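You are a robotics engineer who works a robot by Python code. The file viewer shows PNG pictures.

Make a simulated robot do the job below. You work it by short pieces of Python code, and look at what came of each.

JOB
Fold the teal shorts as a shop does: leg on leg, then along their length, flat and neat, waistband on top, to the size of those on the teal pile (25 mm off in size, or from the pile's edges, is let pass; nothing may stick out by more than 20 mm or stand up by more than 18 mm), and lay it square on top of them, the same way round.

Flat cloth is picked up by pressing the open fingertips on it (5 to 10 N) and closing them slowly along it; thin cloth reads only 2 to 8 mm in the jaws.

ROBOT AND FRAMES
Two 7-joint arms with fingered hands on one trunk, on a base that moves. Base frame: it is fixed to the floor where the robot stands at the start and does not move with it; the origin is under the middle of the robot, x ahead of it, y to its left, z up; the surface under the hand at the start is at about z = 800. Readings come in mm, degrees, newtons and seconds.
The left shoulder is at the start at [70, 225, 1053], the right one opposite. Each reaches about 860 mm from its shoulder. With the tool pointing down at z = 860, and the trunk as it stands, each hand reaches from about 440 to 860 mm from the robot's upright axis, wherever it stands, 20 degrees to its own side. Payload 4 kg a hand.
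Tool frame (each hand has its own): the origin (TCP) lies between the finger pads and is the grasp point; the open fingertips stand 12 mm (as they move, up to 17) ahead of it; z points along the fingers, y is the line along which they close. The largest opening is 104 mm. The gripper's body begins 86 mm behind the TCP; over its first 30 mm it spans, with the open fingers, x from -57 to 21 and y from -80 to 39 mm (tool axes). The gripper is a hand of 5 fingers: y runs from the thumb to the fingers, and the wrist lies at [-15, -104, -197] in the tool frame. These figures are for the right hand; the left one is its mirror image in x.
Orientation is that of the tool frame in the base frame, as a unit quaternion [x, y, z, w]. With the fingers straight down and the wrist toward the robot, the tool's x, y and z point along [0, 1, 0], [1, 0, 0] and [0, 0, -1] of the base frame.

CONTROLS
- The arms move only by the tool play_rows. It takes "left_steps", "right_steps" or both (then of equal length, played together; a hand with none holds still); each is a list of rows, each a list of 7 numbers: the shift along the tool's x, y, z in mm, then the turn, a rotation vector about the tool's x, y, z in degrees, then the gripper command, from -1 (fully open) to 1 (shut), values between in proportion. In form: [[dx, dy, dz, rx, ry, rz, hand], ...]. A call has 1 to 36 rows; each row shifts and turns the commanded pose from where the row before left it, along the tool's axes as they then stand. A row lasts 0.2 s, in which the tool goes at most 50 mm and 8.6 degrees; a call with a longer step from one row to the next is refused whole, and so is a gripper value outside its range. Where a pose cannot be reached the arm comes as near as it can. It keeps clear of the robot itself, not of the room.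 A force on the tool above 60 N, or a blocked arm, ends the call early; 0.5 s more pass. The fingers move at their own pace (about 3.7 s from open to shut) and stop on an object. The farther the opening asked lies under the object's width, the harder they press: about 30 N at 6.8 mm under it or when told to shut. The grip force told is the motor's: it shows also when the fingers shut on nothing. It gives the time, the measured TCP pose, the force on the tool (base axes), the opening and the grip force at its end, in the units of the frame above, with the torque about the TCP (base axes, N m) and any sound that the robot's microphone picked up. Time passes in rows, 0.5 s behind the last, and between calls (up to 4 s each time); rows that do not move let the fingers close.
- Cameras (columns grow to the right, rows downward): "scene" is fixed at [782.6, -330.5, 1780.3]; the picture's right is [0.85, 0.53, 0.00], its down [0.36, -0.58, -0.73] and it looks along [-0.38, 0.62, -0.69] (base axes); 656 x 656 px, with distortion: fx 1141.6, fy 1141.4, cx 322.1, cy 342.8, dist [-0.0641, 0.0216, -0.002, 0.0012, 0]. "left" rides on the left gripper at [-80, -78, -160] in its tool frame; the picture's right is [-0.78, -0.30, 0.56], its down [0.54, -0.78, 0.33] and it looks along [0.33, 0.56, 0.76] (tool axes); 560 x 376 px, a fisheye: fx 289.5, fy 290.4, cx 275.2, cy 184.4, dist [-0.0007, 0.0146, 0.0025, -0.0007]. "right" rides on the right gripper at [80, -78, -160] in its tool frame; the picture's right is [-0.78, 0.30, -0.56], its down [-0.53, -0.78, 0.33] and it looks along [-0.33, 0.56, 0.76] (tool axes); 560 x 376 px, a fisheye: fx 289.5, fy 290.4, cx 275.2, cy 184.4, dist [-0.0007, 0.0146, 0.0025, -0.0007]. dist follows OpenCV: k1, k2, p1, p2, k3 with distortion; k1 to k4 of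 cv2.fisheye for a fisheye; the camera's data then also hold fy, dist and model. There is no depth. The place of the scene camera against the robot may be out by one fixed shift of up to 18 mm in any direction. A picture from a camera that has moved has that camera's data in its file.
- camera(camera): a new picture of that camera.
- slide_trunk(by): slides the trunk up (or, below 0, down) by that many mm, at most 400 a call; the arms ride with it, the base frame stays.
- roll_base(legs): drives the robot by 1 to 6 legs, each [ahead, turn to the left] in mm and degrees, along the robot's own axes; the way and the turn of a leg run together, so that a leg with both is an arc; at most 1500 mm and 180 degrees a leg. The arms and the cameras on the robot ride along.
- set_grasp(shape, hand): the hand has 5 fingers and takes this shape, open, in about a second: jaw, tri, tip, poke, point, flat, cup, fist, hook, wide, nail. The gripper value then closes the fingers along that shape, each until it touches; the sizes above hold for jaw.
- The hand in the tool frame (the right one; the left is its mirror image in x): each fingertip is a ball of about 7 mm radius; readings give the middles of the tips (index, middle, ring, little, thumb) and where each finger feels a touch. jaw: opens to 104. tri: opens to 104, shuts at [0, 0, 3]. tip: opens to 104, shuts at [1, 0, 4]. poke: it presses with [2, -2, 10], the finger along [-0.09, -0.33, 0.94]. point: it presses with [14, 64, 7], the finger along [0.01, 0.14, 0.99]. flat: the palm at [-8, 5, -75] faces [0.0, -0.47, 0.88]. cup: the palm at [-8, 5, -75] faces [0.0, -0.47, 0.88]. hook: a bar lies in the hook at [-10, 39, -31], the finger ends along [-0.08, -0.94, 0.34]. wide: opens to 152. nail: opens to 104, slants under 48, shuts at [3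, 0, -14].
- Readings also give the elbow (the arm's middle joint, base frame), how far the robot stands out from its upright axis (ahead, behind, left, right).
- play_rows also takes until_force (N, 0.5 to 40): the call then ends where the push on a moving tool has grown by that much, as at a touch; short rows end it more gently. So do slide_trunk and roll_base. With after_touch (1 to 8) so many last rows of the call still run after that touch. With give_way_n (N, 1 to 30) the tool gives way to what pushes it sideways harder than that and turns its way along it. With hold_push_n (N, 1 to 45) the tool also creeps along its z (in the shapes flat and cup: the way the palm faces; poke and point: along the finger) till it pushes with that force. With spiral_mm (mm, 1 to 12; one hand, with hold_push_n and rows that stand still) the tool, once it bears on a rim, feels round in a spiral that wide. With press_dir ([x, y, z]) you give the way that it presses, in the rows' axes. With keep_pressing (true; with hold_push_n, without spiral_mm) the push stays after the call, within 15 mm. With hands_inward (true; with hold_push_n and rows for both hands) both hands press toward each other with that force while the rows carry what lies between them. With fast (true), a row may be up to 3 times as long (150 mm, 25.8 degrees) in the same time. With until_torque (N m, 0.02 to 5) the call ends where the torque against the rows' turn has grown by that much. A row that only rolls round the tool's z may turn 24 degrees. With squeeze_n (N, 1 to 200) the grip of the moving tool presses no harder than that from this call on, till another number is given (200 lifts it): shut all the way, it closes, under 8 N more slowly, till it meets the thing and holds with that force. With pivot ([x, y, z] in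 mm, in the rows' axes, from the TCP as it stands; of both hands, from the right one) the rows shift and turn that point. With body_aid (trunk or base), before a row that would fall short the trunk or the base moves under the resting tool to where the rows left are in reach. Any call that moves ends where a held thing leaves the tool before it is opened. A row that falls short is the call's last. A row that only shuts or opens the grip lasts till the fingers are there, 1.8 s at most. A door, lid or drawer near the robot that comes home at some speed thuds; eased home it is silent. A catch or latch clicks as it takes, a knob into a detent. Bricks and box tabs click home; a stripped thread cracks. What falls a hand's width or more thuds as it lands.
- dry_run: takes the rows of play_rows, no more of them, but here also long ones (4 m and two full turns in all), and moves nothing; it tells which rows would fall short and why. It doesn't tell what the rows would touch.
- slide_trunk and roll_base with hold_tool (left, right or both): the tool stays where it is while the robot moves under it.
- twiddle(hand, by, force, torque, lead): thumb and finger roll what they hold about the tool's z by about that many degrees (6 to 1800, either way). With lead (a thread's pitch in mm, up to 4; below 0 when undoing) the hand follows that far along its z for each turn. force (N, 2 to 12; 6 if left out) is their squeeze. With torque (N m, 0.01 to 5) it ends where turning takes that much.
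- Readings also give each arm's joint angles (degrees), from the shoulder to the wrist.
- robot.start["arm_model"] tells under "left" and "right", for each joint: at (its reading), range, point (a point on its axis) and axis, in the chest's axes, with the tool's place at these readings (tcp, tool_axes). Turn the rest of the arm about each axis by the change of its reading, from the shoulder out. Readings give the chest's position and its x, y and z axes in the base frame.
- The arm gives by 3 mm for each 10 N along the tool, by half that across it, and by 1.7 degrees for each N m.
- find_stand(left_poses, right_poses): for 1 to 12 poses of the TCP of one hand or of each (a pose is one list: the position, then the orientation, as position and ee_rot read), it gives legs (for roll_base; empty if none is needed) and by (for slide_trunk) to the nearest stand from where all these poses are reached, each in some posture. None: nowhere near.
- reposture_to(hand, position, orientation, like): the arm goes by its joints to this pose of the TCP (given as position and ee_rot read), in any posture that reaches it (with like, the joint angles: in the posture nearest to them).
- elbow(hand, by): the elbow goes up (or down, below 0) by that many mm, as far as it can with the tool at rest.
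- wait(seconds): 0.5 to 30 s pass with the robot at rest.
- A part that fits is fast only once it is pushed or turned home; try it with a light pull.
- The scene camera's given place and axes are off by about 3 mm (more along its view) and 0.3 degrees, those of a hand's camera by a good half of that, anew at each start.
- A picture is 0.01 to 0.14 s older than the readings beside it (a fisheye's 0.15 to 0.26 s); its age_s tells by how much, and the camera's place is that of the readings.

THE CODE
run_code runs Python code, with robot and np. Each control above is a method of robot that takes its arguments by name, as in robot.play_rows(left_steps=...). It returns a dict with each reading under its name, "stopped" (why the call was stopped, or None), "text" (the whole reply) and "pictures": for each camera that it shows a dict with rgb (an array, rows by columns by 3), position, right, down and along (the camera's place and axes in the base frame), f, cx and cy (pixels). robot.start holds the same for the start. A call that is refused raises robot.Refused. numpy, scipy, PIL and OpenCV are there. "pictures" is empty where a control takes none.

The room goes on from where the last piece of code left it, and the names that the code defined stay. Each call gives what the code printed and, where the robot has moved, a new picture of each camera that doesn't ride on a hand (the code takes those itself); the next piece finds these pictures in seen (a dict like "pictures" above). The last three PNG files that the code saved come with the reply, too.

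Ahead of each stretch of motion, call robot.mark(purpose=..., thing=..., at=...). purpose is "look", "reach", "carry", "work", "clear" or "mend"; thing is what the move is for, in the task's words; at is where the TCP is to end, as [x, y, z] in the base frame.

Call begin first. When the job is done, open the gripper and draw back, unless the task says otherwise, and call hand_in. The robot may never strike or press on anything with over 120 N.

Request:
begin()

```text
The code runs in /workdir/runs/start0.
time: 0.0
left_position: [430.5, 449.0, 1041.7]
left_ee_rot: [0.707, 0.708, 0.0, 0.0]
left_ft_force: [0.0, 0.0, 0.0]
left_moment: [0.0, 0.0, 0.0]
left_gripper_width: 103.7
left_grip_force: 0.2
left_shape: jaw
left_fingertips: [[-6.0, 58.2, 3.4], [11.6, 59.3, 3.2], [27.6, 60.0, -0.6], [43.4, 57.4, -18.1], [-0.7, -59.1, 2.7]]
left_joint angles: [10.0, 89.7, 26.1, 110.9, 89.4, -89.3, 20.9]
left_elbow: [86.0, 555.0, 1064.0]
right_position: [437.3, 57.9, 1102.1]
right_ee_rot: [0.708, 0.706, -0.001, 0.001]
right_ft_force: [0.0, 0.0, 0.0]
right_moment: [0.0, 0.0, 0.0]
right_gripper_width: 103.7
right_grip_force: 0.1
right_shape: jaw
right_fingertips: [[5.8, 57.3, 2.7], [-11.1, 59.3, 3.6], [-27.6, 58.6, 0.1], [-43.0, 56.8, -18.8], [0.0, -59.0, 2.1]]
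right_joint angles: [127.0, 10.1, -83.3, 98.3, -89.0, 96.8, -91.8]
right_elbow: [331.0, -264.0, 1253.0]
trunk travel left (down, up): [-548.0, 392.0]
robot x, y, heading: [-0.9, 2.6, -0.1]
stands out: [510.0, 270.0, 620.0, 320.0]
chest position: [0.1, 0.2, 1053.3]
chest axes: [[1.0, 0.0, -0.0001], [0.0, 1.0, -0.0002], [0.0001, 0.0002, 1.0]]
at 0 s; pictures: scene
```

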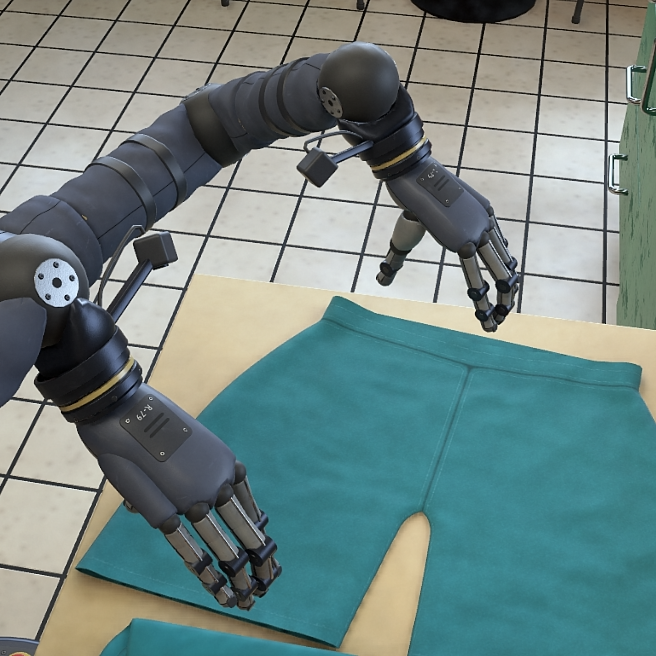

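```python
import numpy as np, cv2, json
from PIL import Image
print(robot.start.keys())
for c in ['left','right','scene']:
    r=robot.camera(camera=c)
    p=r['pictures'][c]
    print(c,{k:v for k,v in p.items() if k!='rgb'})
    im=Image.fromarray(p['rgb']); im=im.resize((im.width*2,im.height*2),Image.LANCZOS); im.save(f'{c}0.png')
    globals()['P0_'+c]=p
print(robot.start['arm_model'])
```

```text
dict_keys(['stopped', 'text', 'time', 'left_position', 'left_ee_rot', 'left_ft_force', 'left_moment', 'left_gripper_width', 'left_grip_force', 'left_shape', 'left_fingertips', 'left_joint angles', 'left_elbow', 'right_position', 'right_ee_rot', 'right_ft_force', 'right_moment', 'right_gripper_width', 'right_grip_force', 'right_shape', 'right_fingertips', 'right_joint angles', 'right_elbow', 'trunk travel left (down, up)', 'robot x, y, heading', 'stands out', 'chest position', 'chest axes', 'pictures', 'arm_model'])
left {'position': array([ 353.4,  368.4, 1201.7]), 'right': array([-0.2961, -0.7764, -0.5563]), 'down': array([-0.7771,  0.5344, -0.3324]), 'along': array([ 0.5554,  0.3338, -0.7617]), 'f': 289.5, 'cx': 275.2, 'cy': 184.4, 'fy': 290.4, 'dist': array([-0.0007,  0.0146,  0.0025, -0.0007]), 'model': 'fisheye', 'age_s': 0.244}
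right {'position': array([ 360.6,  138.1, 1261.9]), 'right': array([ 0.2942, -0.7744,  0.5601]), 'down': array([-0.7783, -0.5343, -0.3298]), 'along': array([ 0.5547, -0.339 , -0.7598]), 'f': 289.5, 'cx': 275.2, 'cy': 184.4, 'fy': 290.4, 'dist': array([-0.0007,  0.0146,  0.0025, -0.0007]), 'model': 'fisheye', 'age_s': 0.231}
scene {'position': array([ 782.6, -330.5, 1780.3]), 'right': array([0.8484, 0.5293, 0.    ]), 'down': array([ 0.3635, -0.5826, -0.7269]), 'along': array([-0.3848,  0.6168, -0.6867]), 'f': 1141.6, 'cx': 322.1, 'cy': 342.8, 'fy': 1141.4, 'dist': array([-0.0641,  0.0216, -0.002 ,  0.0012,  0.    ]), 'model': 'radial', 'age_s': 0.039}
{'left': {'at': [10.05, 89.74, 26.11, 110.93, 89.43, -89.31, 20.85], 'range': [[-66.0, 170.0], [-23.0, 147.0], [-147.0, 147.0], [2.0, 144.0], [-164.0, 164.0], [-115.0, 115.0], [-172.0, 172.0]], 'point': [[69.9, 154.8, 0.1], [69.9, 224.8, 0.1], [70.0, 323.8, -0.3], [86.3, 554.8, 10.5], [166.8, 538.2, 69.5], [325.7, 463.3, 186.0], [358.8, 463.4, 142.1]], 'axis': [[0.0, -1.0, -0.0002], [0.9846, 0.0, 0.1746], [-0.0008, -1.0, 0.0043], [0.5902, -0.004, -0.8073], [-0.7537, 0.3555, -0.5527], [-0.2833, -0.9347, -0.2148], [-0.602, -0.001, 0.7985]], 'slides': [False, False, False, False, False, False, False], 'tcp': [430.2, 448.5, -11.2], 'tool_axes': [[-0.001, 1.0, 0.0005], [1.0, 0.001, 0.0003], [0.0003, 0.0005, -1.0]]}, 'right': {'at': [127.03, 10.15, -83.31, 98.29, -89.01, 96.84, -91.83], 'range': [[-66.0, 170.0], [-23.0, 147.0], [-147.0, 147.0], [2.0, 144.0], [-164.0, 164.0], [-115.0, 115.0], [-172.0, 172.0]], 'point': [[69.9, -155.2, 0.0], [69.9, -225.2, 0.0], [147.7, -242.7, 58.7], [330.6, -263.9, 199.6], [341.9, -166.0, 223.0], [332.5, 43.3, 246.3], [365.6, 43.0, 202.4]], 'axis': [[0.0, -1.0, -0.0002], [0.6023, 0.0002, -0.7983],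 [0.7858, -0.1763, 0.5929], [-0.6146, -0.1148, 0.7805], [-0.0445, 0.9928, 0.1109], [-0.7981, 0.0315, -0.6017], [0.6019, -0.0037, -0.7985]], 'slides': [False, False, False, False, False, False, False], 'tcp': [437.0, 57.4, 49.1], 'tool_axes': [[0.0019, 1.0, -0.0032], [1.0, -0.0019, 0.0002], [0.0001, -0.0032, -1.0]]}}
at 0 s; pictures: left0.png, right0.png, scene0.png
```

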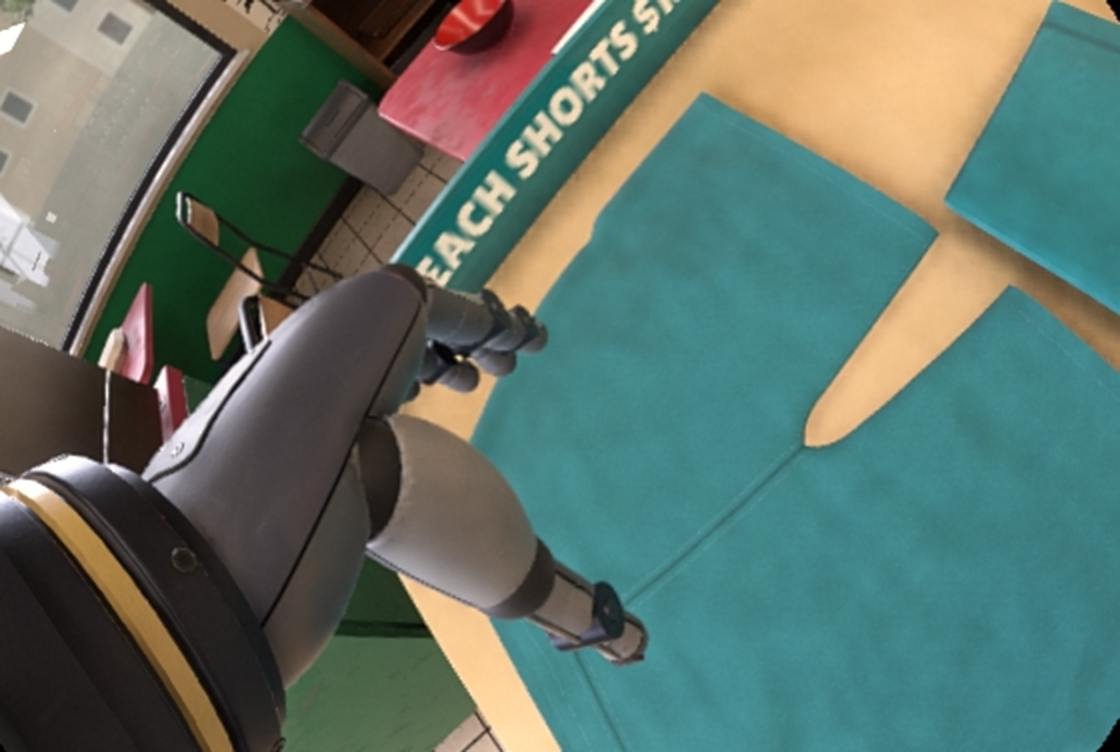

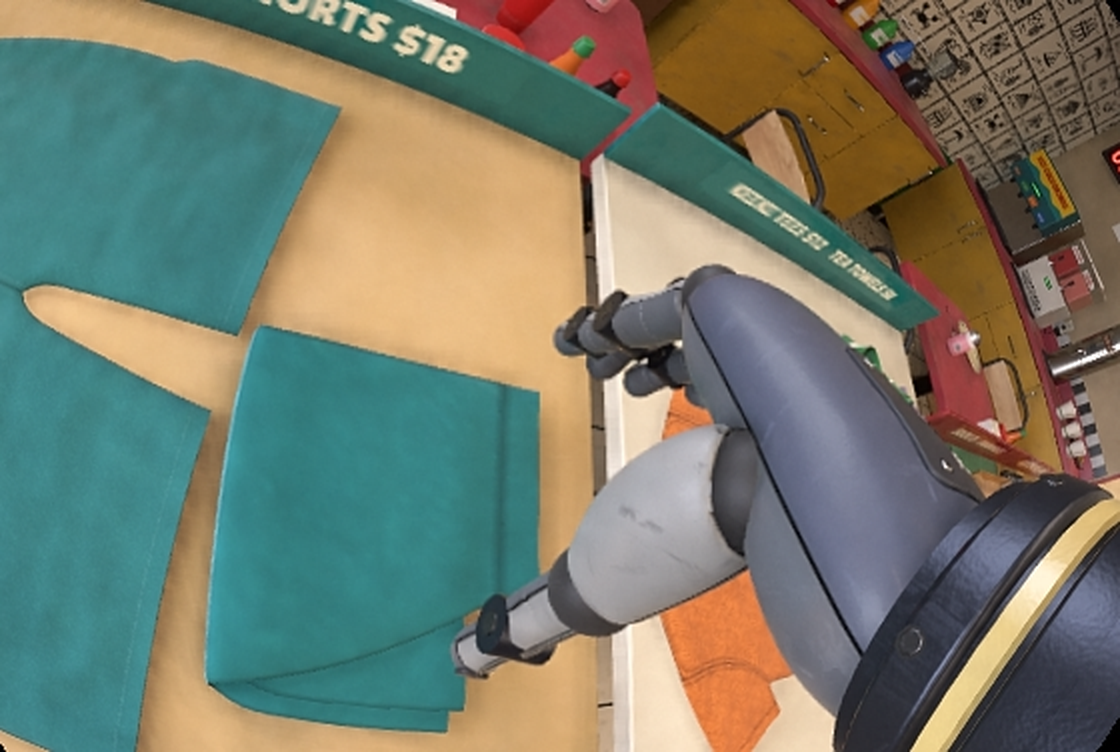

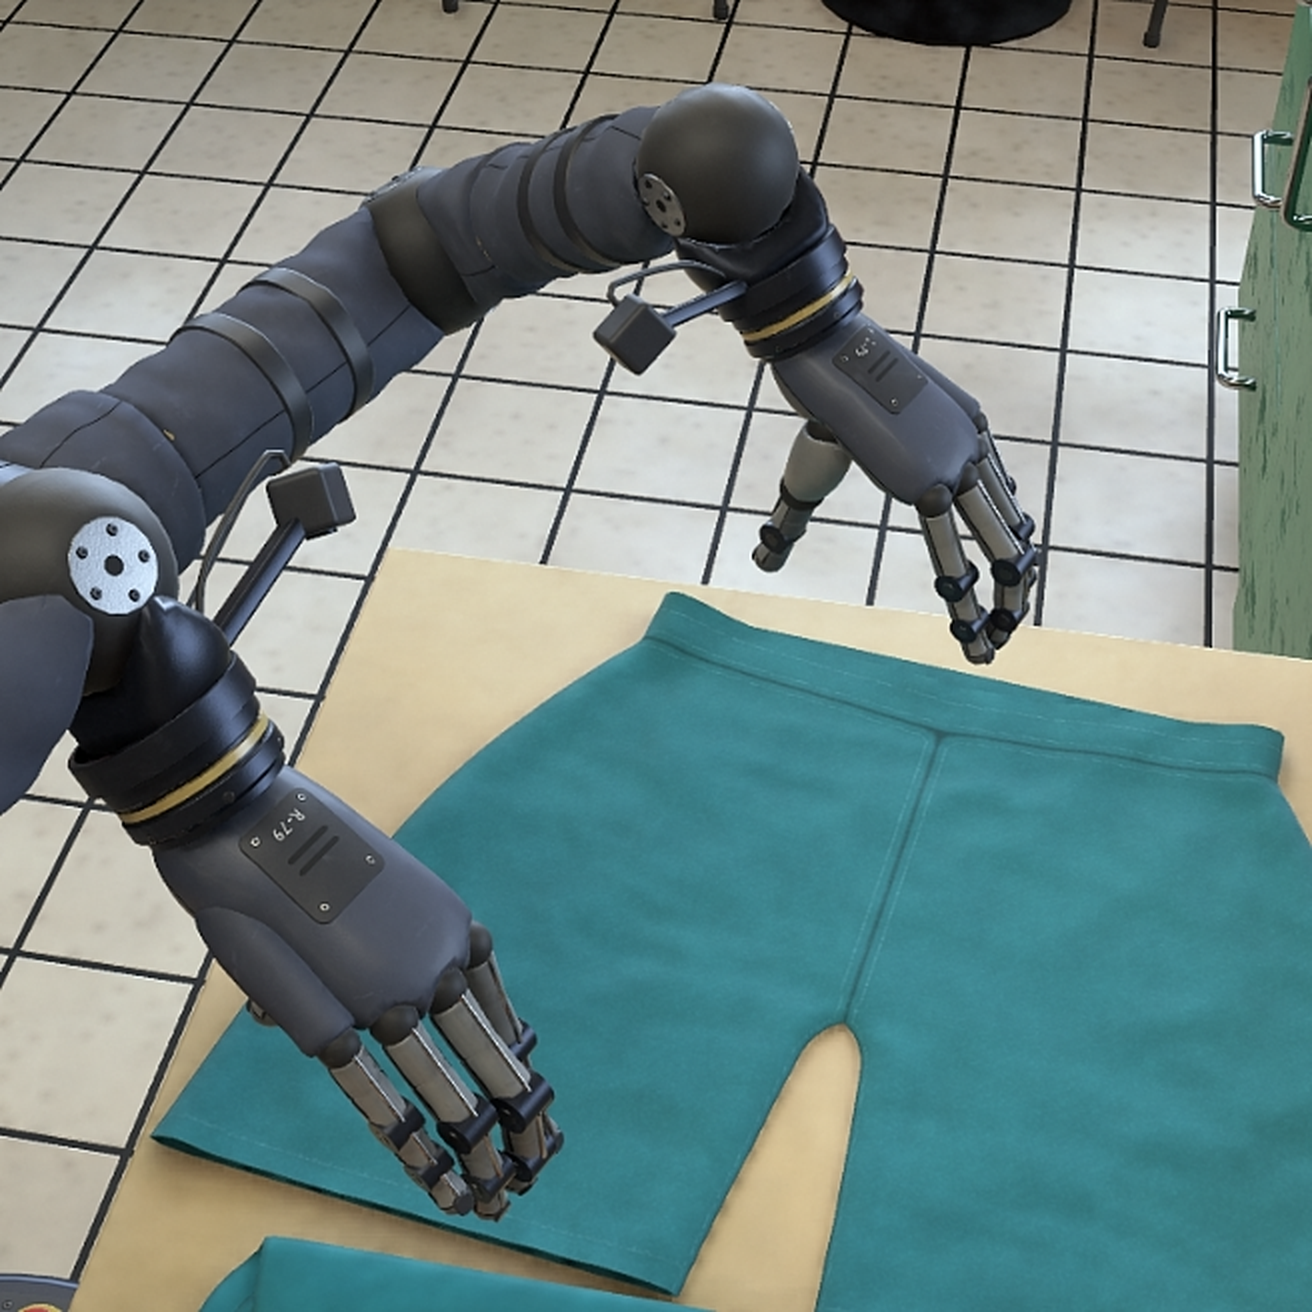

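```python
from PIL import ImageDraw
def proj(p,X):
    X=np.asarray(X,float); sh=X.shape[:-1]; X=X.reshape(-1,3)
    d=X-np.array(p['position'])
    x=d@np.array(p['right']); y=d@np.array(p['down']); z=d@np.array(p['along'])
    k=p['dist']
    if p['model']=='fisheye':
        r=np.hypot(x,y); th=np.arctan2(r,z)
        td=th*(1+k[0]*th**2+k[1]*th**4+k[2]*th**6+k[3]*th**8)
        s=td/np.maximum(r,1e-9); u=p['f']*x*s+p['cx']; v=p['fy']*y*s+p['cy']
        bad=th>1.45
    else:
        a=x/z;b=y/z;r2=a*a+b*b
        rad=1+k[0]*r2+k[1]*r2**2+k[4]*r2**3
        a2=a*rad+2*k[2]*a*b+k[3]*(r2+2*a*a); b2=b*rad+k[2]*(r2+2*b*b)+2*k[3]*a*b
        u=p['f']*a2+p['cx']; v=p['fy']*b2+p['cy']; bad=(z<=0)|(r2>1)
    u[bad]=-1e4;v[bad]=-1e4
    return np.stack([u,v],-1).reshape(*sh,2)
def ray(p,uv):
    uv=np.array(uv,float).reshape(1,1,2)
    K=np.array([[p['f'],0,p['cx']],[0,p['fy'],p['cy']],[0,0,1]])
    if p['model']=='fisheye':
        a=(uv[0,0,0]-p['cx'])/p['f'];b=(uv[0,0,1]-p['cy'])/p['fy'];td=np.hypot(a,b);th=td;k=p['dist']
        for i in range(30): th=td/(1+k[0]*th**2+k[1]*th**4+k[2]*th**6+k[3]*th**8)
        v=np.array([a/td*np.sin(th),b/td*np.sin(th),np.cos(th)])
    else:
        a,b=cv2.undistortPoints(uv,K,np.array(p['dist']))[0,0]; v=np.array([a,b,1.])
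    d=v[0]*np.array(p['right'])+v[1]*np.array(p['down'])+v[2]*np.array(p['along'])
    return np.array(p['position'],float),d/np.linalg.norm(d)
def onz(p,uv,z=800):
    o,d=ray(p,uv); return o+d*(z-o[2])/d[2]
def tri(obs):
    A=np.zeros((3,3));b=np.zeros(3);R=[]
    for p,uv in obs:
        o,d=ray(p,uv);M=np.eye(3)-np.outer(d,d);A+=M;b+=M@o;R.append((o,M))
    X=np.linalg.solve(A,b); return X,[round(float(np.linalg.norm(M@(X-o))),1) for o,M in R]
def ortho(p,z=800,xr=(200,1100),yr=(-400,750),s=1.0,grid=True,name=None,step=50):
    # top view: up = +x, left = +y
    H=int((xr[1]-xr[0])*s);W=int((yr[1]-yr[0])*s)
    xs=xr[1]-(np.arange(H)+.5)/s; ys=yr[1]-(np.arange(W)+.5)/s
    X=np.stack(np.broadcast_arrays(xs[:,None],ys[None,:],z),-1)
    uv=proj(p,X).astype(np.float32)
    img=cv2.remap(p['rgb'],uv[...,0],uv[...,1],cv2.INTER_CUBIC)
    if not grid: return img
    im=Image.fromarray(img); d=ImageDraw.Draw(im,'RGBA')
    for x in range(int(np.ceil(xr[0]/step)*step),xr[1],step):
        v=(xr[1]-x)*s; d.line([(0,v),(W,v)],fill=(255,255,255,70)); d.text((2,v),str(x),fill=(255,255,0,255))
    for y in range(int(np.ceil(yr[0]/step)*step),yr[1],step):
        u=(yr[1]-y)*s; d.line([(u,0),(u,H)],fill=(255,255,255,70)); d.text((u+1,2),str(y),fill=(255,255,0,255))
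    if name: im.save(name)
    return im
for c in ['left','right','scene']:
    ortho(globals()['P0_'+c],name=f'o_{c}.png')
print('crotch',tri([(P0_left,(806/2,443/2)),(P0_right,(24/2,294/2)),(P0_scene,(846/2,1022/2))]))
print('crotch LR',tri([(P0_left,(806/2,443/2)),(P0_right,(24/2,294/2))]))
print('near inner hem',tri([(P0_left,(1012/2,286/2)),(P0_right,(210/2,410/2))]), onz(P0_scene,(680/2,1294/2)))
print('far inner hem',tri([(P0_left,(937/2,234/2)),(P0_right,(237/2,334/2))]))
print('far outer hem',tri([(P0_left,(703/2,93/2)),(P0_right,(341/2,108/2))]))
print('pile far left',tri([(P0_left,(946/2,200/2)),(P0_right,(260/2,325/2))]))
print('pile far right',tri([(P0_left,(1055/2,2/2)),(P0_right,(540/2,393/2))]))
print('pile near left',tri([(P0_scene,(266/2,1237/2)),(P0_right,(208/2,682/2))]))
```

```text
crotch (array([467.07269692, 382.02799128, 799.89068783]), [1.8, 1.8, 0.6])
crotch LR (array([468.08152934, 382.70781945, 796.55347624]), [1.7, 1.7])
near inner hem (array([478.46040348, 191.56079344, 799.61022361]), [0.2, 0.2]) [477.90107027 190.8614082  800.        ]
far inner hem (array([547.68499242, 208.58974043, 795.20103186]), [0.5, 0.5])
far outer hem (array([822.04440076, 275.34641042, 803.17661034]), [0.9, 0.9])
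pile far left (array([554.80115165, 193.41485334, 819.71538647]), [0.3, 0.3])
pile far right (array([658.07576103, -62.52866101, 809.12437723]), [1.0, 1.0])
pile near left (array([296.68959245,  99.40297542, 820.87024005]), [0.7, 0.7])
at 0 s; pictures: o_left.png, o_right.png, o_scene.png
```

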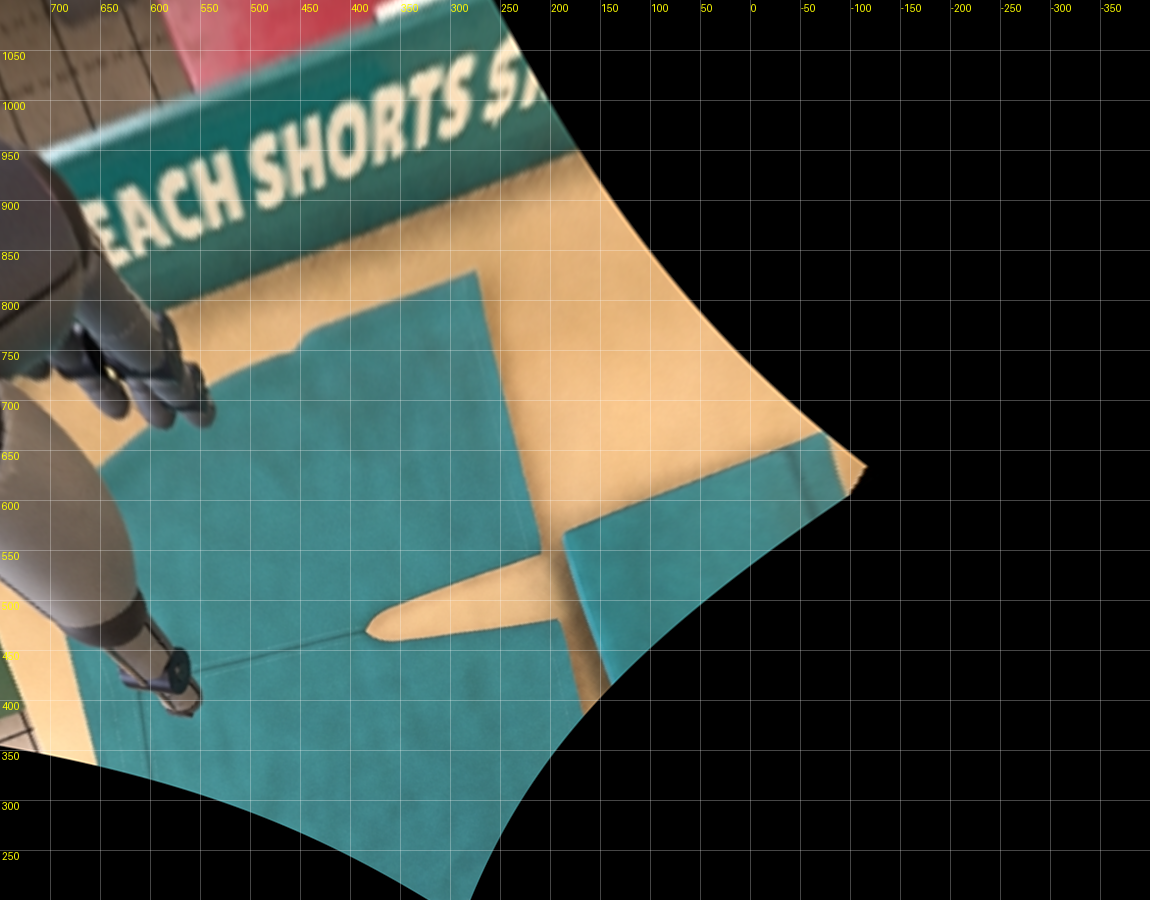

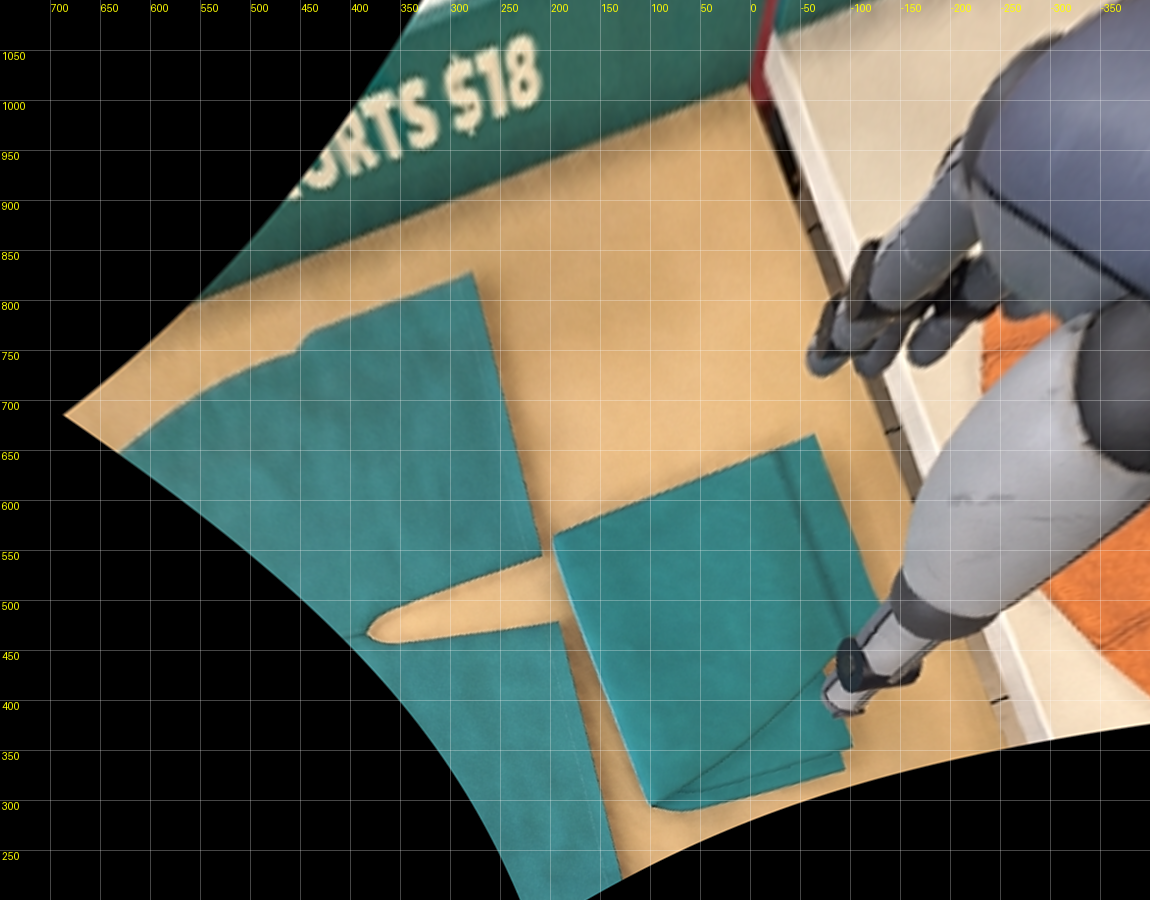

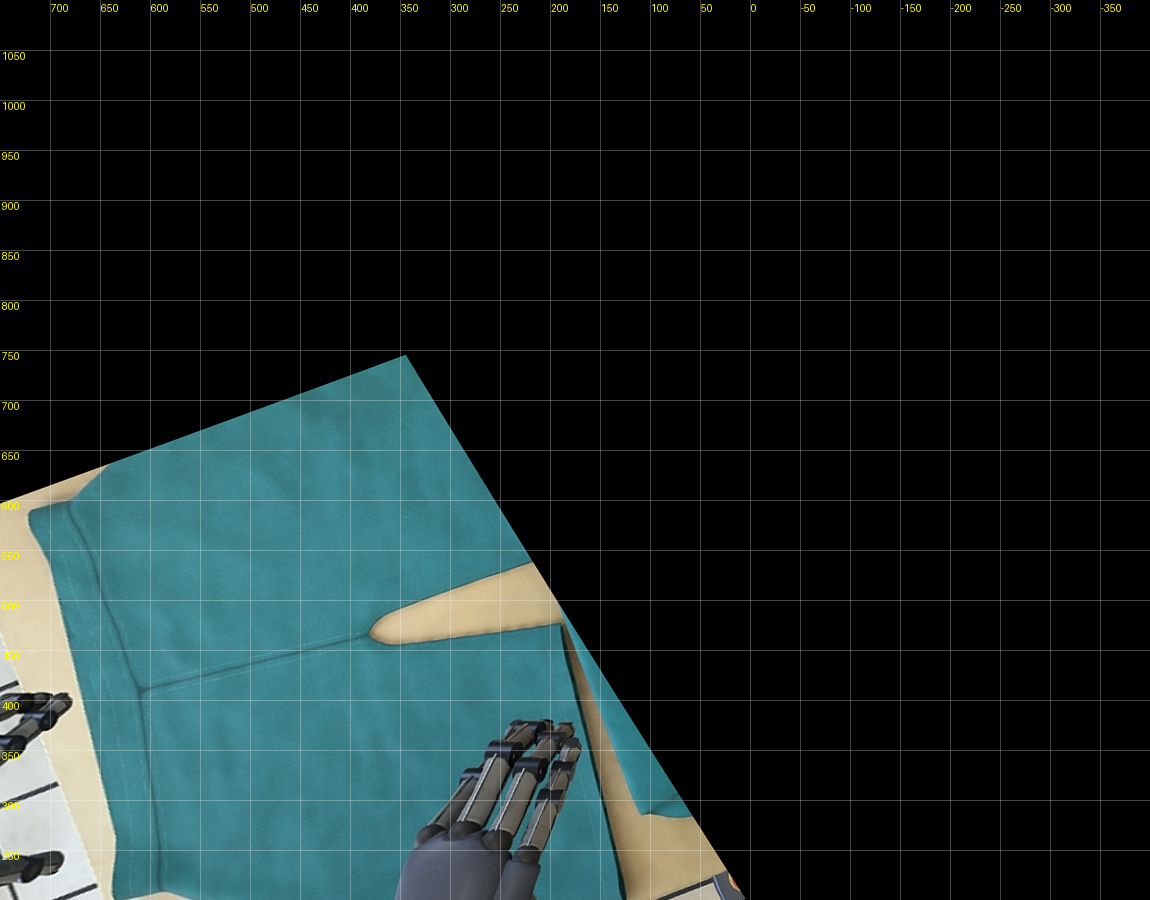

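```python
ortho(P0_scene,z=802,xr=(0,800),yr=(-50,800),s=1.4,name='o_scene.png')
ortho(P0_right,z=815,xr=(230,720),yr=(-220,260),s=2.4,name='o_pile.png')
im=Image.fromarray(P0_right['rgb']).crop((80,140,300,376)); im.resize((im.width*5,im.height*5),Image.BICUBIC).save('pile_raw.png')
for n,uv in dict(wn=(668,592),wf=(1283,732),wbn=(645,638),wbf=(1277,780),wc=(937,737),hem_no=(153,1137),hem_ni=(680,1294),tabcorner=(388,548),tabnear=(75,1305),tableft=(1310,659)).items():
    print(n,onz(P0_scene,np.array(uv)/2,801).round(1))
```

```text
wn [199.9 632.8 801. ]
wf [588.6 721.2 801. ]
wbn [210.8 587.  801. ]
wbf [600.2 679.9 801. ]
wc [409.7 604.9 801. ]
hem_no [198.2 124.1 801. ]
hem_ni [478.2 190.3 801. ]
tabcorner [ 17.8 572.  801. ]
tabnear [231.3  27.  801. ]
tableft [579.7 793.5 801. ]
at 0 s; pictures: o_scene.png, o_pile.png, pile_raw.png
```

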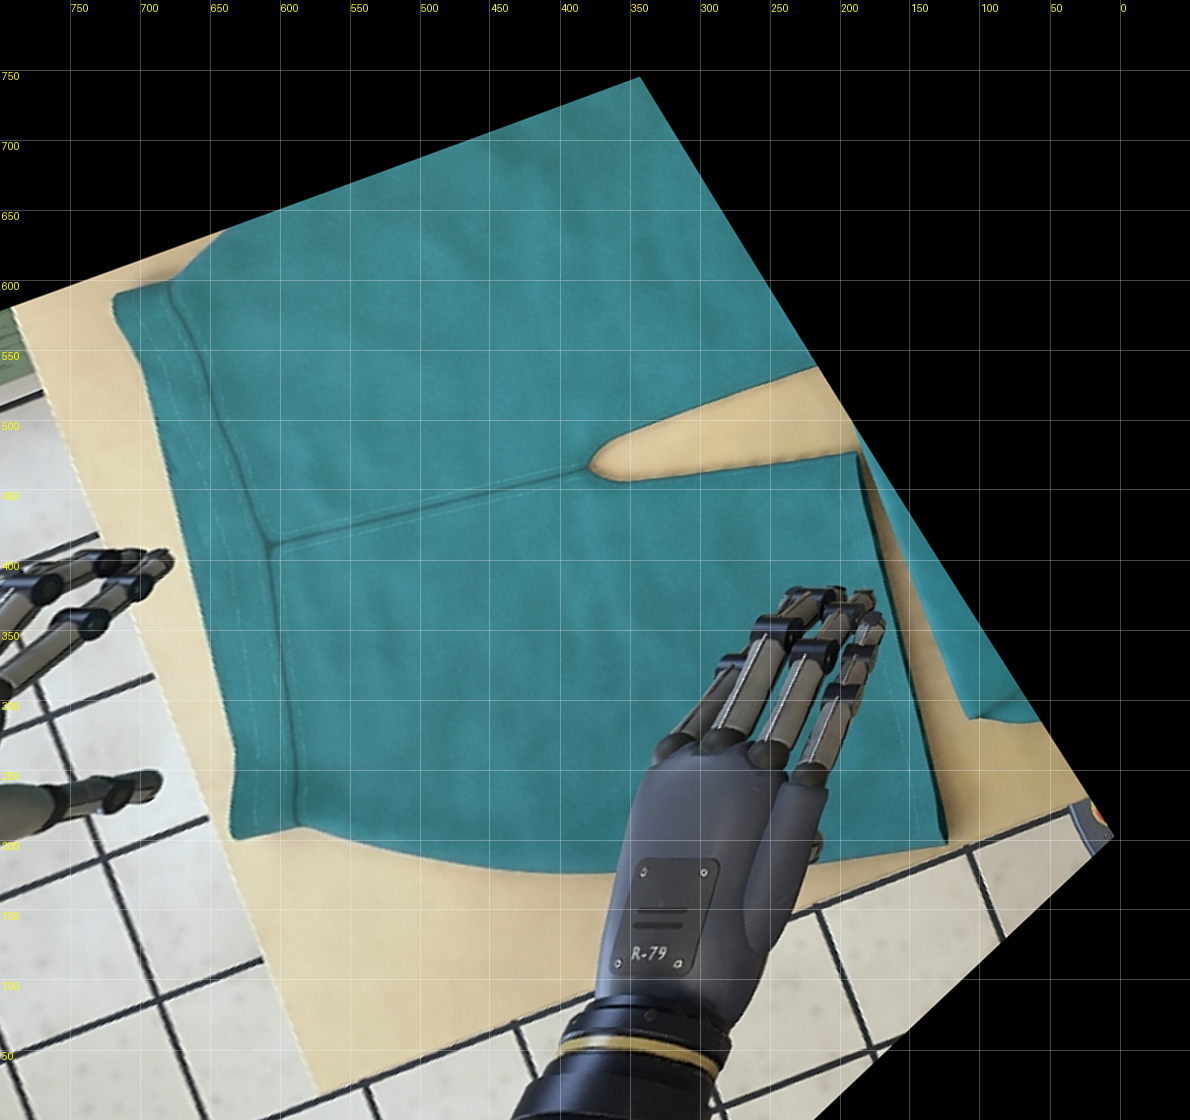

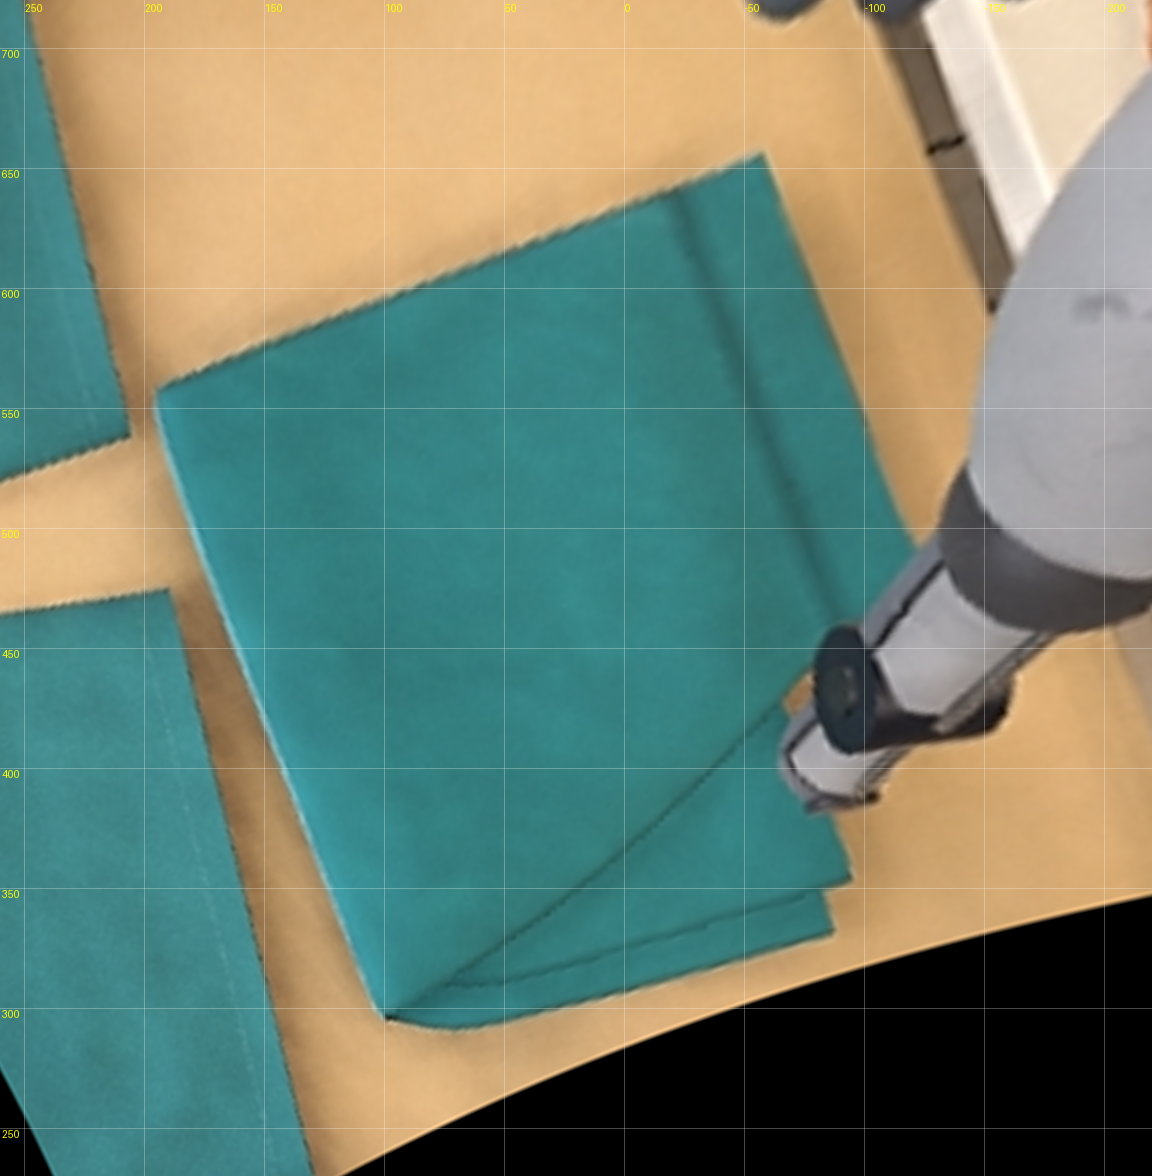

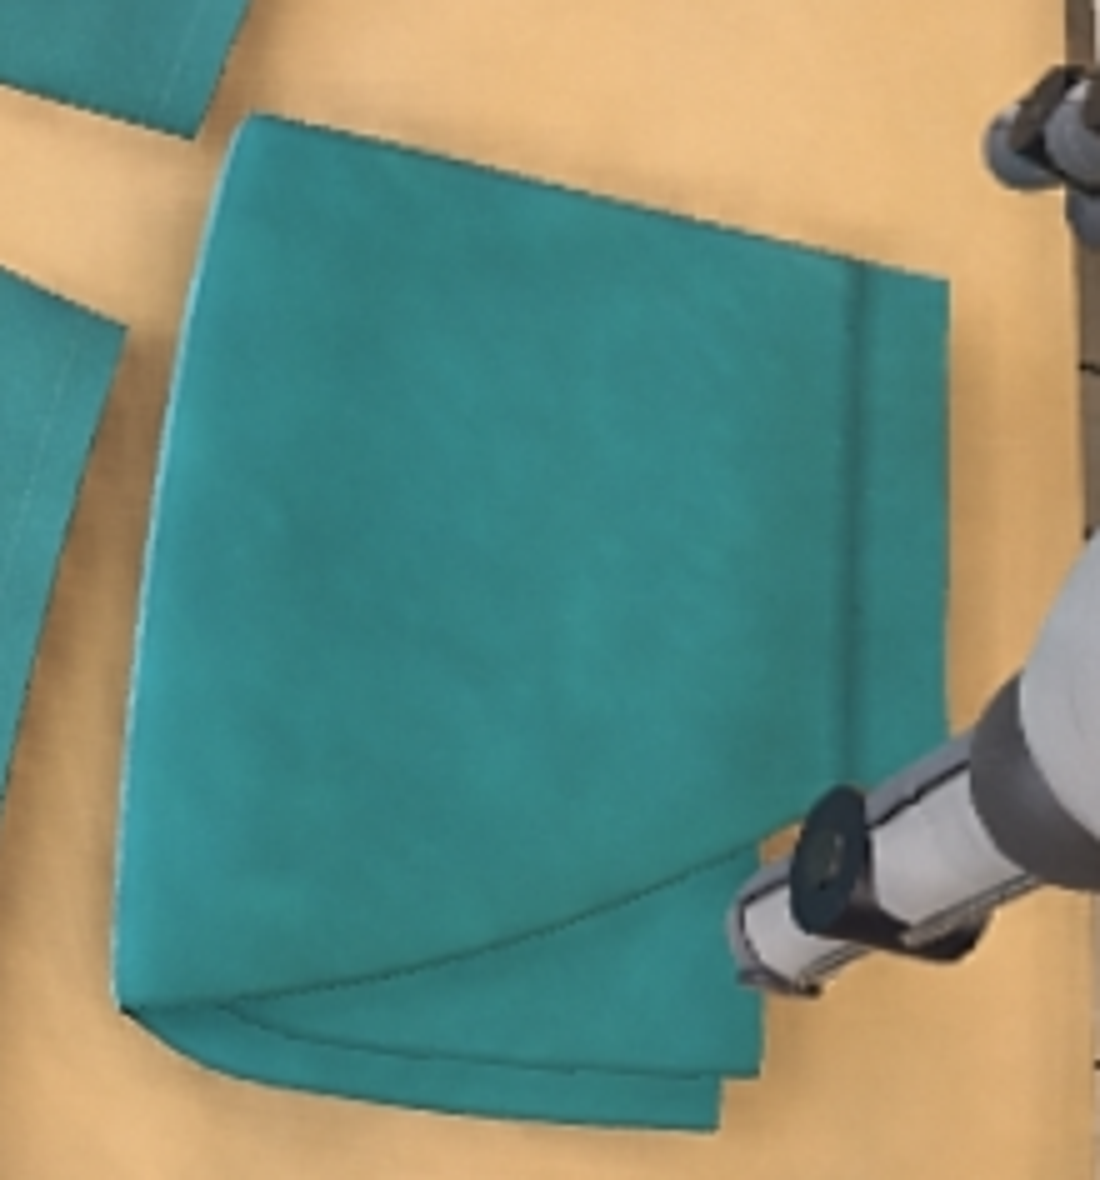

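```python
from scipy.spatial.transform import Rotation as Rot, Slerp
from scipy.optimize import least_squares
AM=robot.start['arm_model']
def fk(h,q,full=False):
    m=AM[h]; R=np.eye(3); t=np.zeros(3); pts=[]
    for i in range(7):
        p=np.array(m['point'][i]); ax=np.array(m['axis'][i]); ax=ax/np.linalg.norm(ax)
        pts.append(R@p+t)
        th=np.radians(q[i]-m['at'][i]); K=np.array([[0,-ax[2],ax[1]],[ax[2],0,-ax[0]],[-ax[1],ax[0],0]])
        Ri=np.eye(3)+np.sin(th)*K+(1-np.cos(th))*K@K
        t=R@(p-Ri@p)+t; R=R@Ri
    P=R@np.array(m['tcp'])+t; Rt=R@np.array(m['tool_axes']).T
    return (P,Rt,pts) if full else (P,Rt)
for h in ['left','right']:
    P,Rt,pts=fk(h,AM[h]['at'],True)
    print(h,np.linalg.norm(pts[3]-pts[1]),np.linalg.norm(pts[5]-pts[3]))
    q=list(AM[h]['at']); 
    for e in [2,10,20,30,144]:
        q[3]=e; pts=fk(h,q,True)[2]; print(e,np.linalg.norm(pts[5]-pts[1]))
C=np.array([467.,382.]); ang=np.radians(13.7)
bv=np.array([np.cos(ang),np.sin(ang)]); av=np.array([np.sin(ang),-np.cos(ang)])
def S(a,b,z=None):
    p=C+a*av+b*bv
    return p if z is None else np.array([p[0],p[1],z])
def toS(p): d=np.array(p[:2])-C; return np.array([d@av,d@bv]).round(1)
def Rdown(yaw,pitch=0,roll=0):
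    # yaw: direction of tool y (thumb->fingers) in the base frame; pitch>0: fingers point toward +tool y
    R0=np.array([[0,1,0],[1,0,0],[0,0,-1.]]).T
    return Rot.from_euler('z',yaw,degrees=True).as_matrix()@R0@Rot.from_euler('x',-pitch,degrees=True).as_matrix()@Rot.from_euler('y',roll,degrees=True).as_matrix()
def pose(p,R): return [float(x) for x in p]+[float(x) for x in Rot.from_matrix(R).as_quat()]
print(Rdown(0,30).round(2))
L=[pose(S(-280,166,812),Rdown(13.7))]; Rr=[pose(S(165,290,812),Rdown(13.7))]
r=robot.find_stand(left_poses=L,right_poses=Rr); print(r)
L2=L+[pose(S(-280,-175,820),Rdown(13.7))]; R2=Rr+[pose(S(165,-300,820),Rdown(13.7))]
r=robot.find_stand(left_poses=L2,right_poses=R2); print(r)
```

```text
left 330.5709001107024 310.62012169207577
2 640.5421042948269
10 640.9940822985658
20 637.1729900983075
30 628.5074507941212
144 236.5504144985605
right 330.6090440384232 310.73516054672666
2 640.7011718258203
10 641.143863881182
20 637.3101099525094
30 628.630827404147
144 236.47614944921915
[[ 0.    0.87  0.5 ]
 [ 1.    0.    0.  ]
 [ 0.    0.5  -0.87]]
{'stopped': None, 'text': 'legs: [[0.0, 45.0], [212.1, 0.0], [0.0, -30.0]]\nby: 0.0', 'legs': [[0.0, 45.0], [212.1, 0.0], [0.0, -30.0]], 'by': 0.0, 'pictures': {}}
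{'stopped': None, 'text': 'legs: [[0.0, 56.3], [270.4, 0.0], [0.0, -56.3]]\nby: 200.0', 'legs': [[0.0, 56.3], [270.4, 0.0], [0.0, -56.3]], 'by': 200.0, 'pictures': {}}
at 0 s; pictures: scene
```

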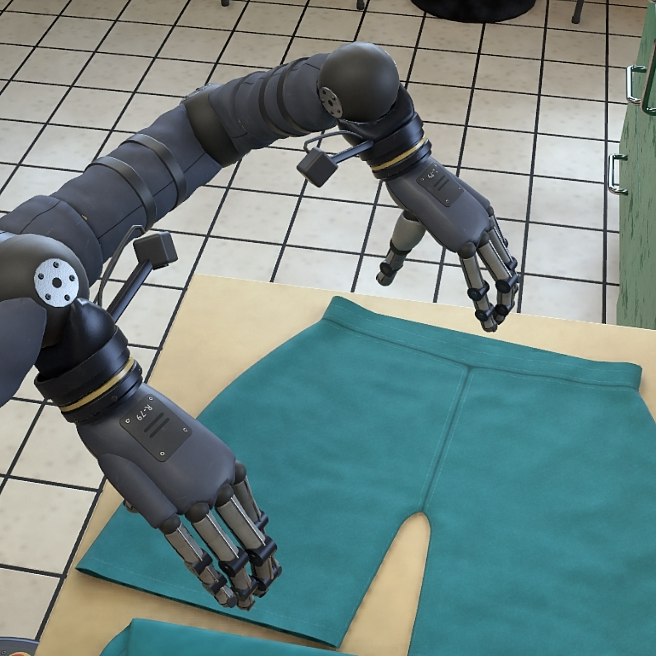

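```python
tn=np.array([0.931,0.364]); tn/=np.linalg.norm(tn); tt=np.array([-tn[1],tn[0]])
edge=np.array([231.3,27])@tn; print('edge',edge,np.array([17.8,572])@tn)
def wrist(h,p,R): return np.array(p)+R@np.array([-15 if h=='right' else 15,-104,-197])
def shoulder(h,st):
    x,y,hd,dz=st; c,s=np.cos(np.radians(hd)),np.sin(np.radians(hd)); sy=225 if h=='left' else -225
    return np.array([x+70*c-sy*s,y+70*s+sy*c,1053+dz])
def wd(h,p,R,st): return np.linalg.norm(wrist(h,p,R)-shoulder(h,st))
for gap in [225,200,180]:
  best=[]
  for s in range(0,520,20):
    xy=tn*(edge-gap)+tt*s
    for hd in range(0,50,2):
        st=(*xy,hd,-40)
        dl=wd('left',S(-280,166,812),Rdown(20),st); dr=wd('right',S(160,290,812),Rdown(20),st)
        best.append((round(max(dl,dr)),s,hd,round(dl),round(dr),toS(xy)))
  best.sort(key=lambda t:t[0]); print(gap); 
  for b in best[:6]: print('  ',b)
  for s in (0,100,200,300): print('   s',s,min([b for b in best if b[1]==s],key=lambda t:t[0]))
im=Image.fromarray(P0_scene['rgb']).crop((0,200,200,656)); im.resize((im.width*3,im.height*3),Image.BICUBIC).save('z1.png')
```

```text
edge 225.25199666630616 224.86335225807966
225
   (637, 200, 30, 637, 633, array([  62.3, -570.6]))
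   (637, 220, 30, 637, 633, array([  42.5, -573.2]))
   (637, 240, 30, 637, 635, array([  22.6, -575.9]))
   (638, 180, 30, 638, 633, array([  82.1, -567.9]))
   (638, 260, 30, 638, 637, array([   2.8, -578.6]))
   (639, 280, 30, 639, 639, array([ -17. , -581.2]))
   s 0 (668, 0, 28, 668, 668, array([ 260.5, -543.9]))
   s 100 (646, 100, 28, 641, 646, array([ 161.4, -557.3]))
   s 200 (637, 200, 30, 637, 633, array([  62.3, -570.6]))
   s 300 (642, 300, 30, 641, 642, array([ -36.8, -583.9]))
200
   (612, 200, 30, 612, 608, array([  58.9, -545.8]))
   (612, 220, 30, 612, 608, array([  39.1, -548.5]))
   (612, 240, 30, 612, 610, array([  19.3, -551.1]))
   (613, 180, 30, 613, 608, array([  78.8, -543.1]))
   (613, 260, 30, 613, 612, array([-5.000e-01, -5.538e+02]))
   (614, 280, 30, 614, 614, array([ -20.3, -556.5]))
   s 0 (645, 0, 28, 645, 644, array([ 257.2, -519.2]))
   s 100 (622, 100, 28, 617, 622, array([ 158.1, -532.5]))
   s 200 (612, 200, 30, 612, 608, array([  58.9, -545.8]))
   s 300 (618, 300, 30, 616, 618, array([ -40.2, -559.1]))
180
   (592, 200, 30, 592, 588, array([  56.3, -526. ]))
   (592, 220, 30, 592, 588, array([  36.5, -528.6]))
   (592, 240, 30, 592, 590, array([  16.6, -531.3]))
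   (593, 180, 30, 593, 588, array([  76.1, -523.3]))
   (593, 260, 30, 593, 592, array([  -3.2, -534. ]))
   (595, 160, 30, 595, 588, array([  95.9, -520.6]))
   s 0 (626, 0, 28, 626, 625, array([ 254.5, -499.3]))
   s 100 (602, 100, 28, 597, 602, array([ 155.4, -512.7]))
   s 200 (592, 200, 30, 592, 588, array([  56.3, -526. ]))
   s 300 (598, 300, 30, 596, 598, array([ -42.8, -539.3]))
at 0 s; pictures: z1.png
```

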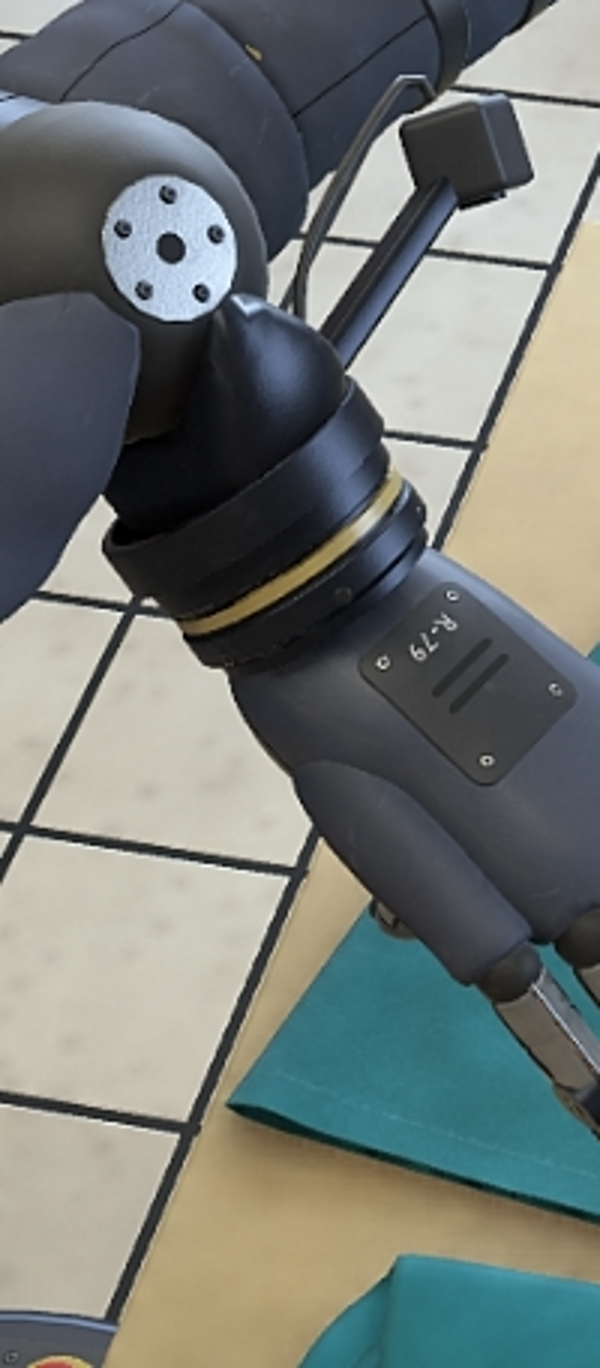

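```python
state=dict(robot.start)
def cur(h,r=None):
    r=r or state
    return np.array(r[h+'_position'],float),Rot.from_quat(r[h+'_ee_rot']).as_matrix()
def row(p0,R0,p1,R1,g):
    return [float(v) for v in np.r_[R0.T@(np.array(p1)-p0),np.degrees(Rot.from_matrix(R0.T@R1).as_rotvec()),g]]
def rows_from(p0,R0,poses):
    out=[]
    for p,R,g in poses:
        out.append(row(p0,R0,p,R,g)); p0,R0=np.array(p,float),R
    return out
p0,R0=cur('left')
Rb=Rdown(-100,0)
poses=[([420,250,950],Rdown(-50),1),([330,30,790],Rb,1)]+[([x,30,790],Rb,1) for x in range(310,40,-15)]
r=robot.dry_run(left_steps=rows_from(p0,R0,poses)); print(r['text']); print(r.keys())
```

```text
left hand would fall short: row 8, 9, 10, 11, 12, 13, 14, 15, 16, 17, 18, 19, 20 (row 8: joint 4 at its end (1 is at the shoulder); short by 9.0 mm and 0.0 degrees; the last pose is in reach with the trunk moved by 200.0 mm; with body_aid the robot looks for a place from which the rows are in reach)
left fingertips at the last pose, as now bent (base frame): [[38.0, -26.0, 787.0], [55.0, -30.0, 786.0], [71.0, -34.0, 790.0], [87.0, -34.0, 809.0], [65.0, 88.0, 788.0]]
dict_keys(['stopped', 'text', 'left hand would fall short', 'left fingertips at the last pose, as now bent (base frame)', 'pictures'])
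at 0 s; pictures: scene
```

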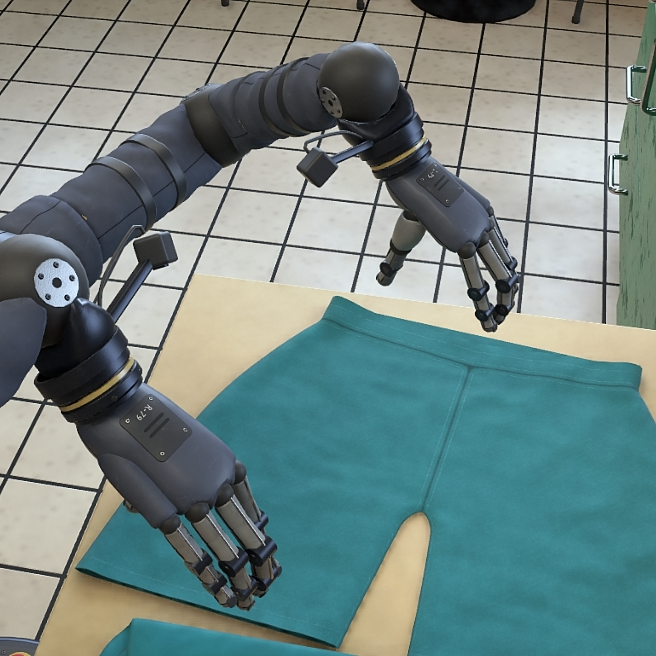

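```python
for z in (600,700,780,850):
  for Rb,nm in ((Rdown(-150,40),'in40'),(Rdown(-120,20),'in20')):
    poses=[([420,250,950],Rdown(-50),1),([330,0,z],Rb,1)]+[([x,0,z],Rb,1) for x in range(300,-80,-20)]
    r=robot.dry_run(left_steps=rows_from(p0,R0,poses)); print(z,nm,r['text'].split('\n')[0][:330])
```

```text
600 in40 left hand would fall short: row 19, 20, 21 (row 19: the arm would meet the robot's body; short by 18.0 mm and 0.0 degrees; no clear posture reaches the last pose from here; it does with the base -100.0 mm ahead and 0.0 to the left; with body_aid the robot looks for a place from which the rows are in reach)
600 in20 left hand would fall short: row 19, 20, 21 (row 19: the arm would meet the robot's body; short by 5.0 mm and 0.0 degrees; no clear posture reaches the last pose from here; it does with the base -100.0 mm ahead and 0.0 to the left; with body_aid the robot looks for a place from which the rows are in reach)
700 in40 left hand would fall short: row 19, 20, 21 (row 19: the arm would meet the robot's body; short by 18.0 mm and 0.0 degrees; no clear posture reaches the last pose from here; it does with the base -100.0 mm ahead and 0.0 to the left; with body_aid the robot looks for a place from which the rows are in reach)
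700 in20 left hand would fall short: row 15, 16, 17, 18, 19, 20, 21 (row 15: the arm would meet the robot's body; short by 19.0 mm and 0.0 degrees; no clear posture reaches the last pose from here; it does with the base -100.0 mm ahead and 0.0 to the left and the trunk moved by 150.0; with body_aid the robot looks for a place from which 
780 in40 left hand would fall short: row 13, 14, 15, 16, 17, 18, 19, 20, 21 (row 13: the arm would meet the robot's body; short by 21.0 mm and 0.0 degrees; no clear posture reaches the last pose from here; it does with the base -100.0 mm ahead and 0.0 to the left and the trunk moved by 150.0; with body_aid the robot looks for a place fro
780 in20 left hand would fall short: row 11, 12, 13, 14, 15, 16, 17, 18, 19, 20, 21 (row 11: joint 4 at its end (1 is at the shoulder); short by 19.0 mm and 0.0 degrees; no clear posture reaches the last pose from here; it does with the base -100.0 mm ahead and 0.0 to the left and the trunk moved by 150.0; with body_aid the robot looks f
850 in40 left hand would fall short: row 9, 10, 11, 12, 13, 14, 15, 16, 17, 18, 19, 20, 21 (row 9: the arm would meet the robot's body; short by 18.0 mm and 0.0 degrees; no clear posture reaches the last pose from here; it does with the base -100.0 mm ahead and 0.0 to the left and the trunk moved by 150.0; with body_aid the robot looks f
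850 in20 left hand would fall short: row 9, 10, 11, 12, 13, 14, 15, 16, 17, 18, 19, 20, 21 (row 9: joint 4 at its end (1 is at the shoulder); short by 7.0 mm and 0.0 degrees; no clear posture reaches the last pose from here; it does with the base -100.0 mm ahead and 0.0 to the left and the trunk moved by 300.0; with body_aid the robot lo
at 0 s; pictures: scene
```

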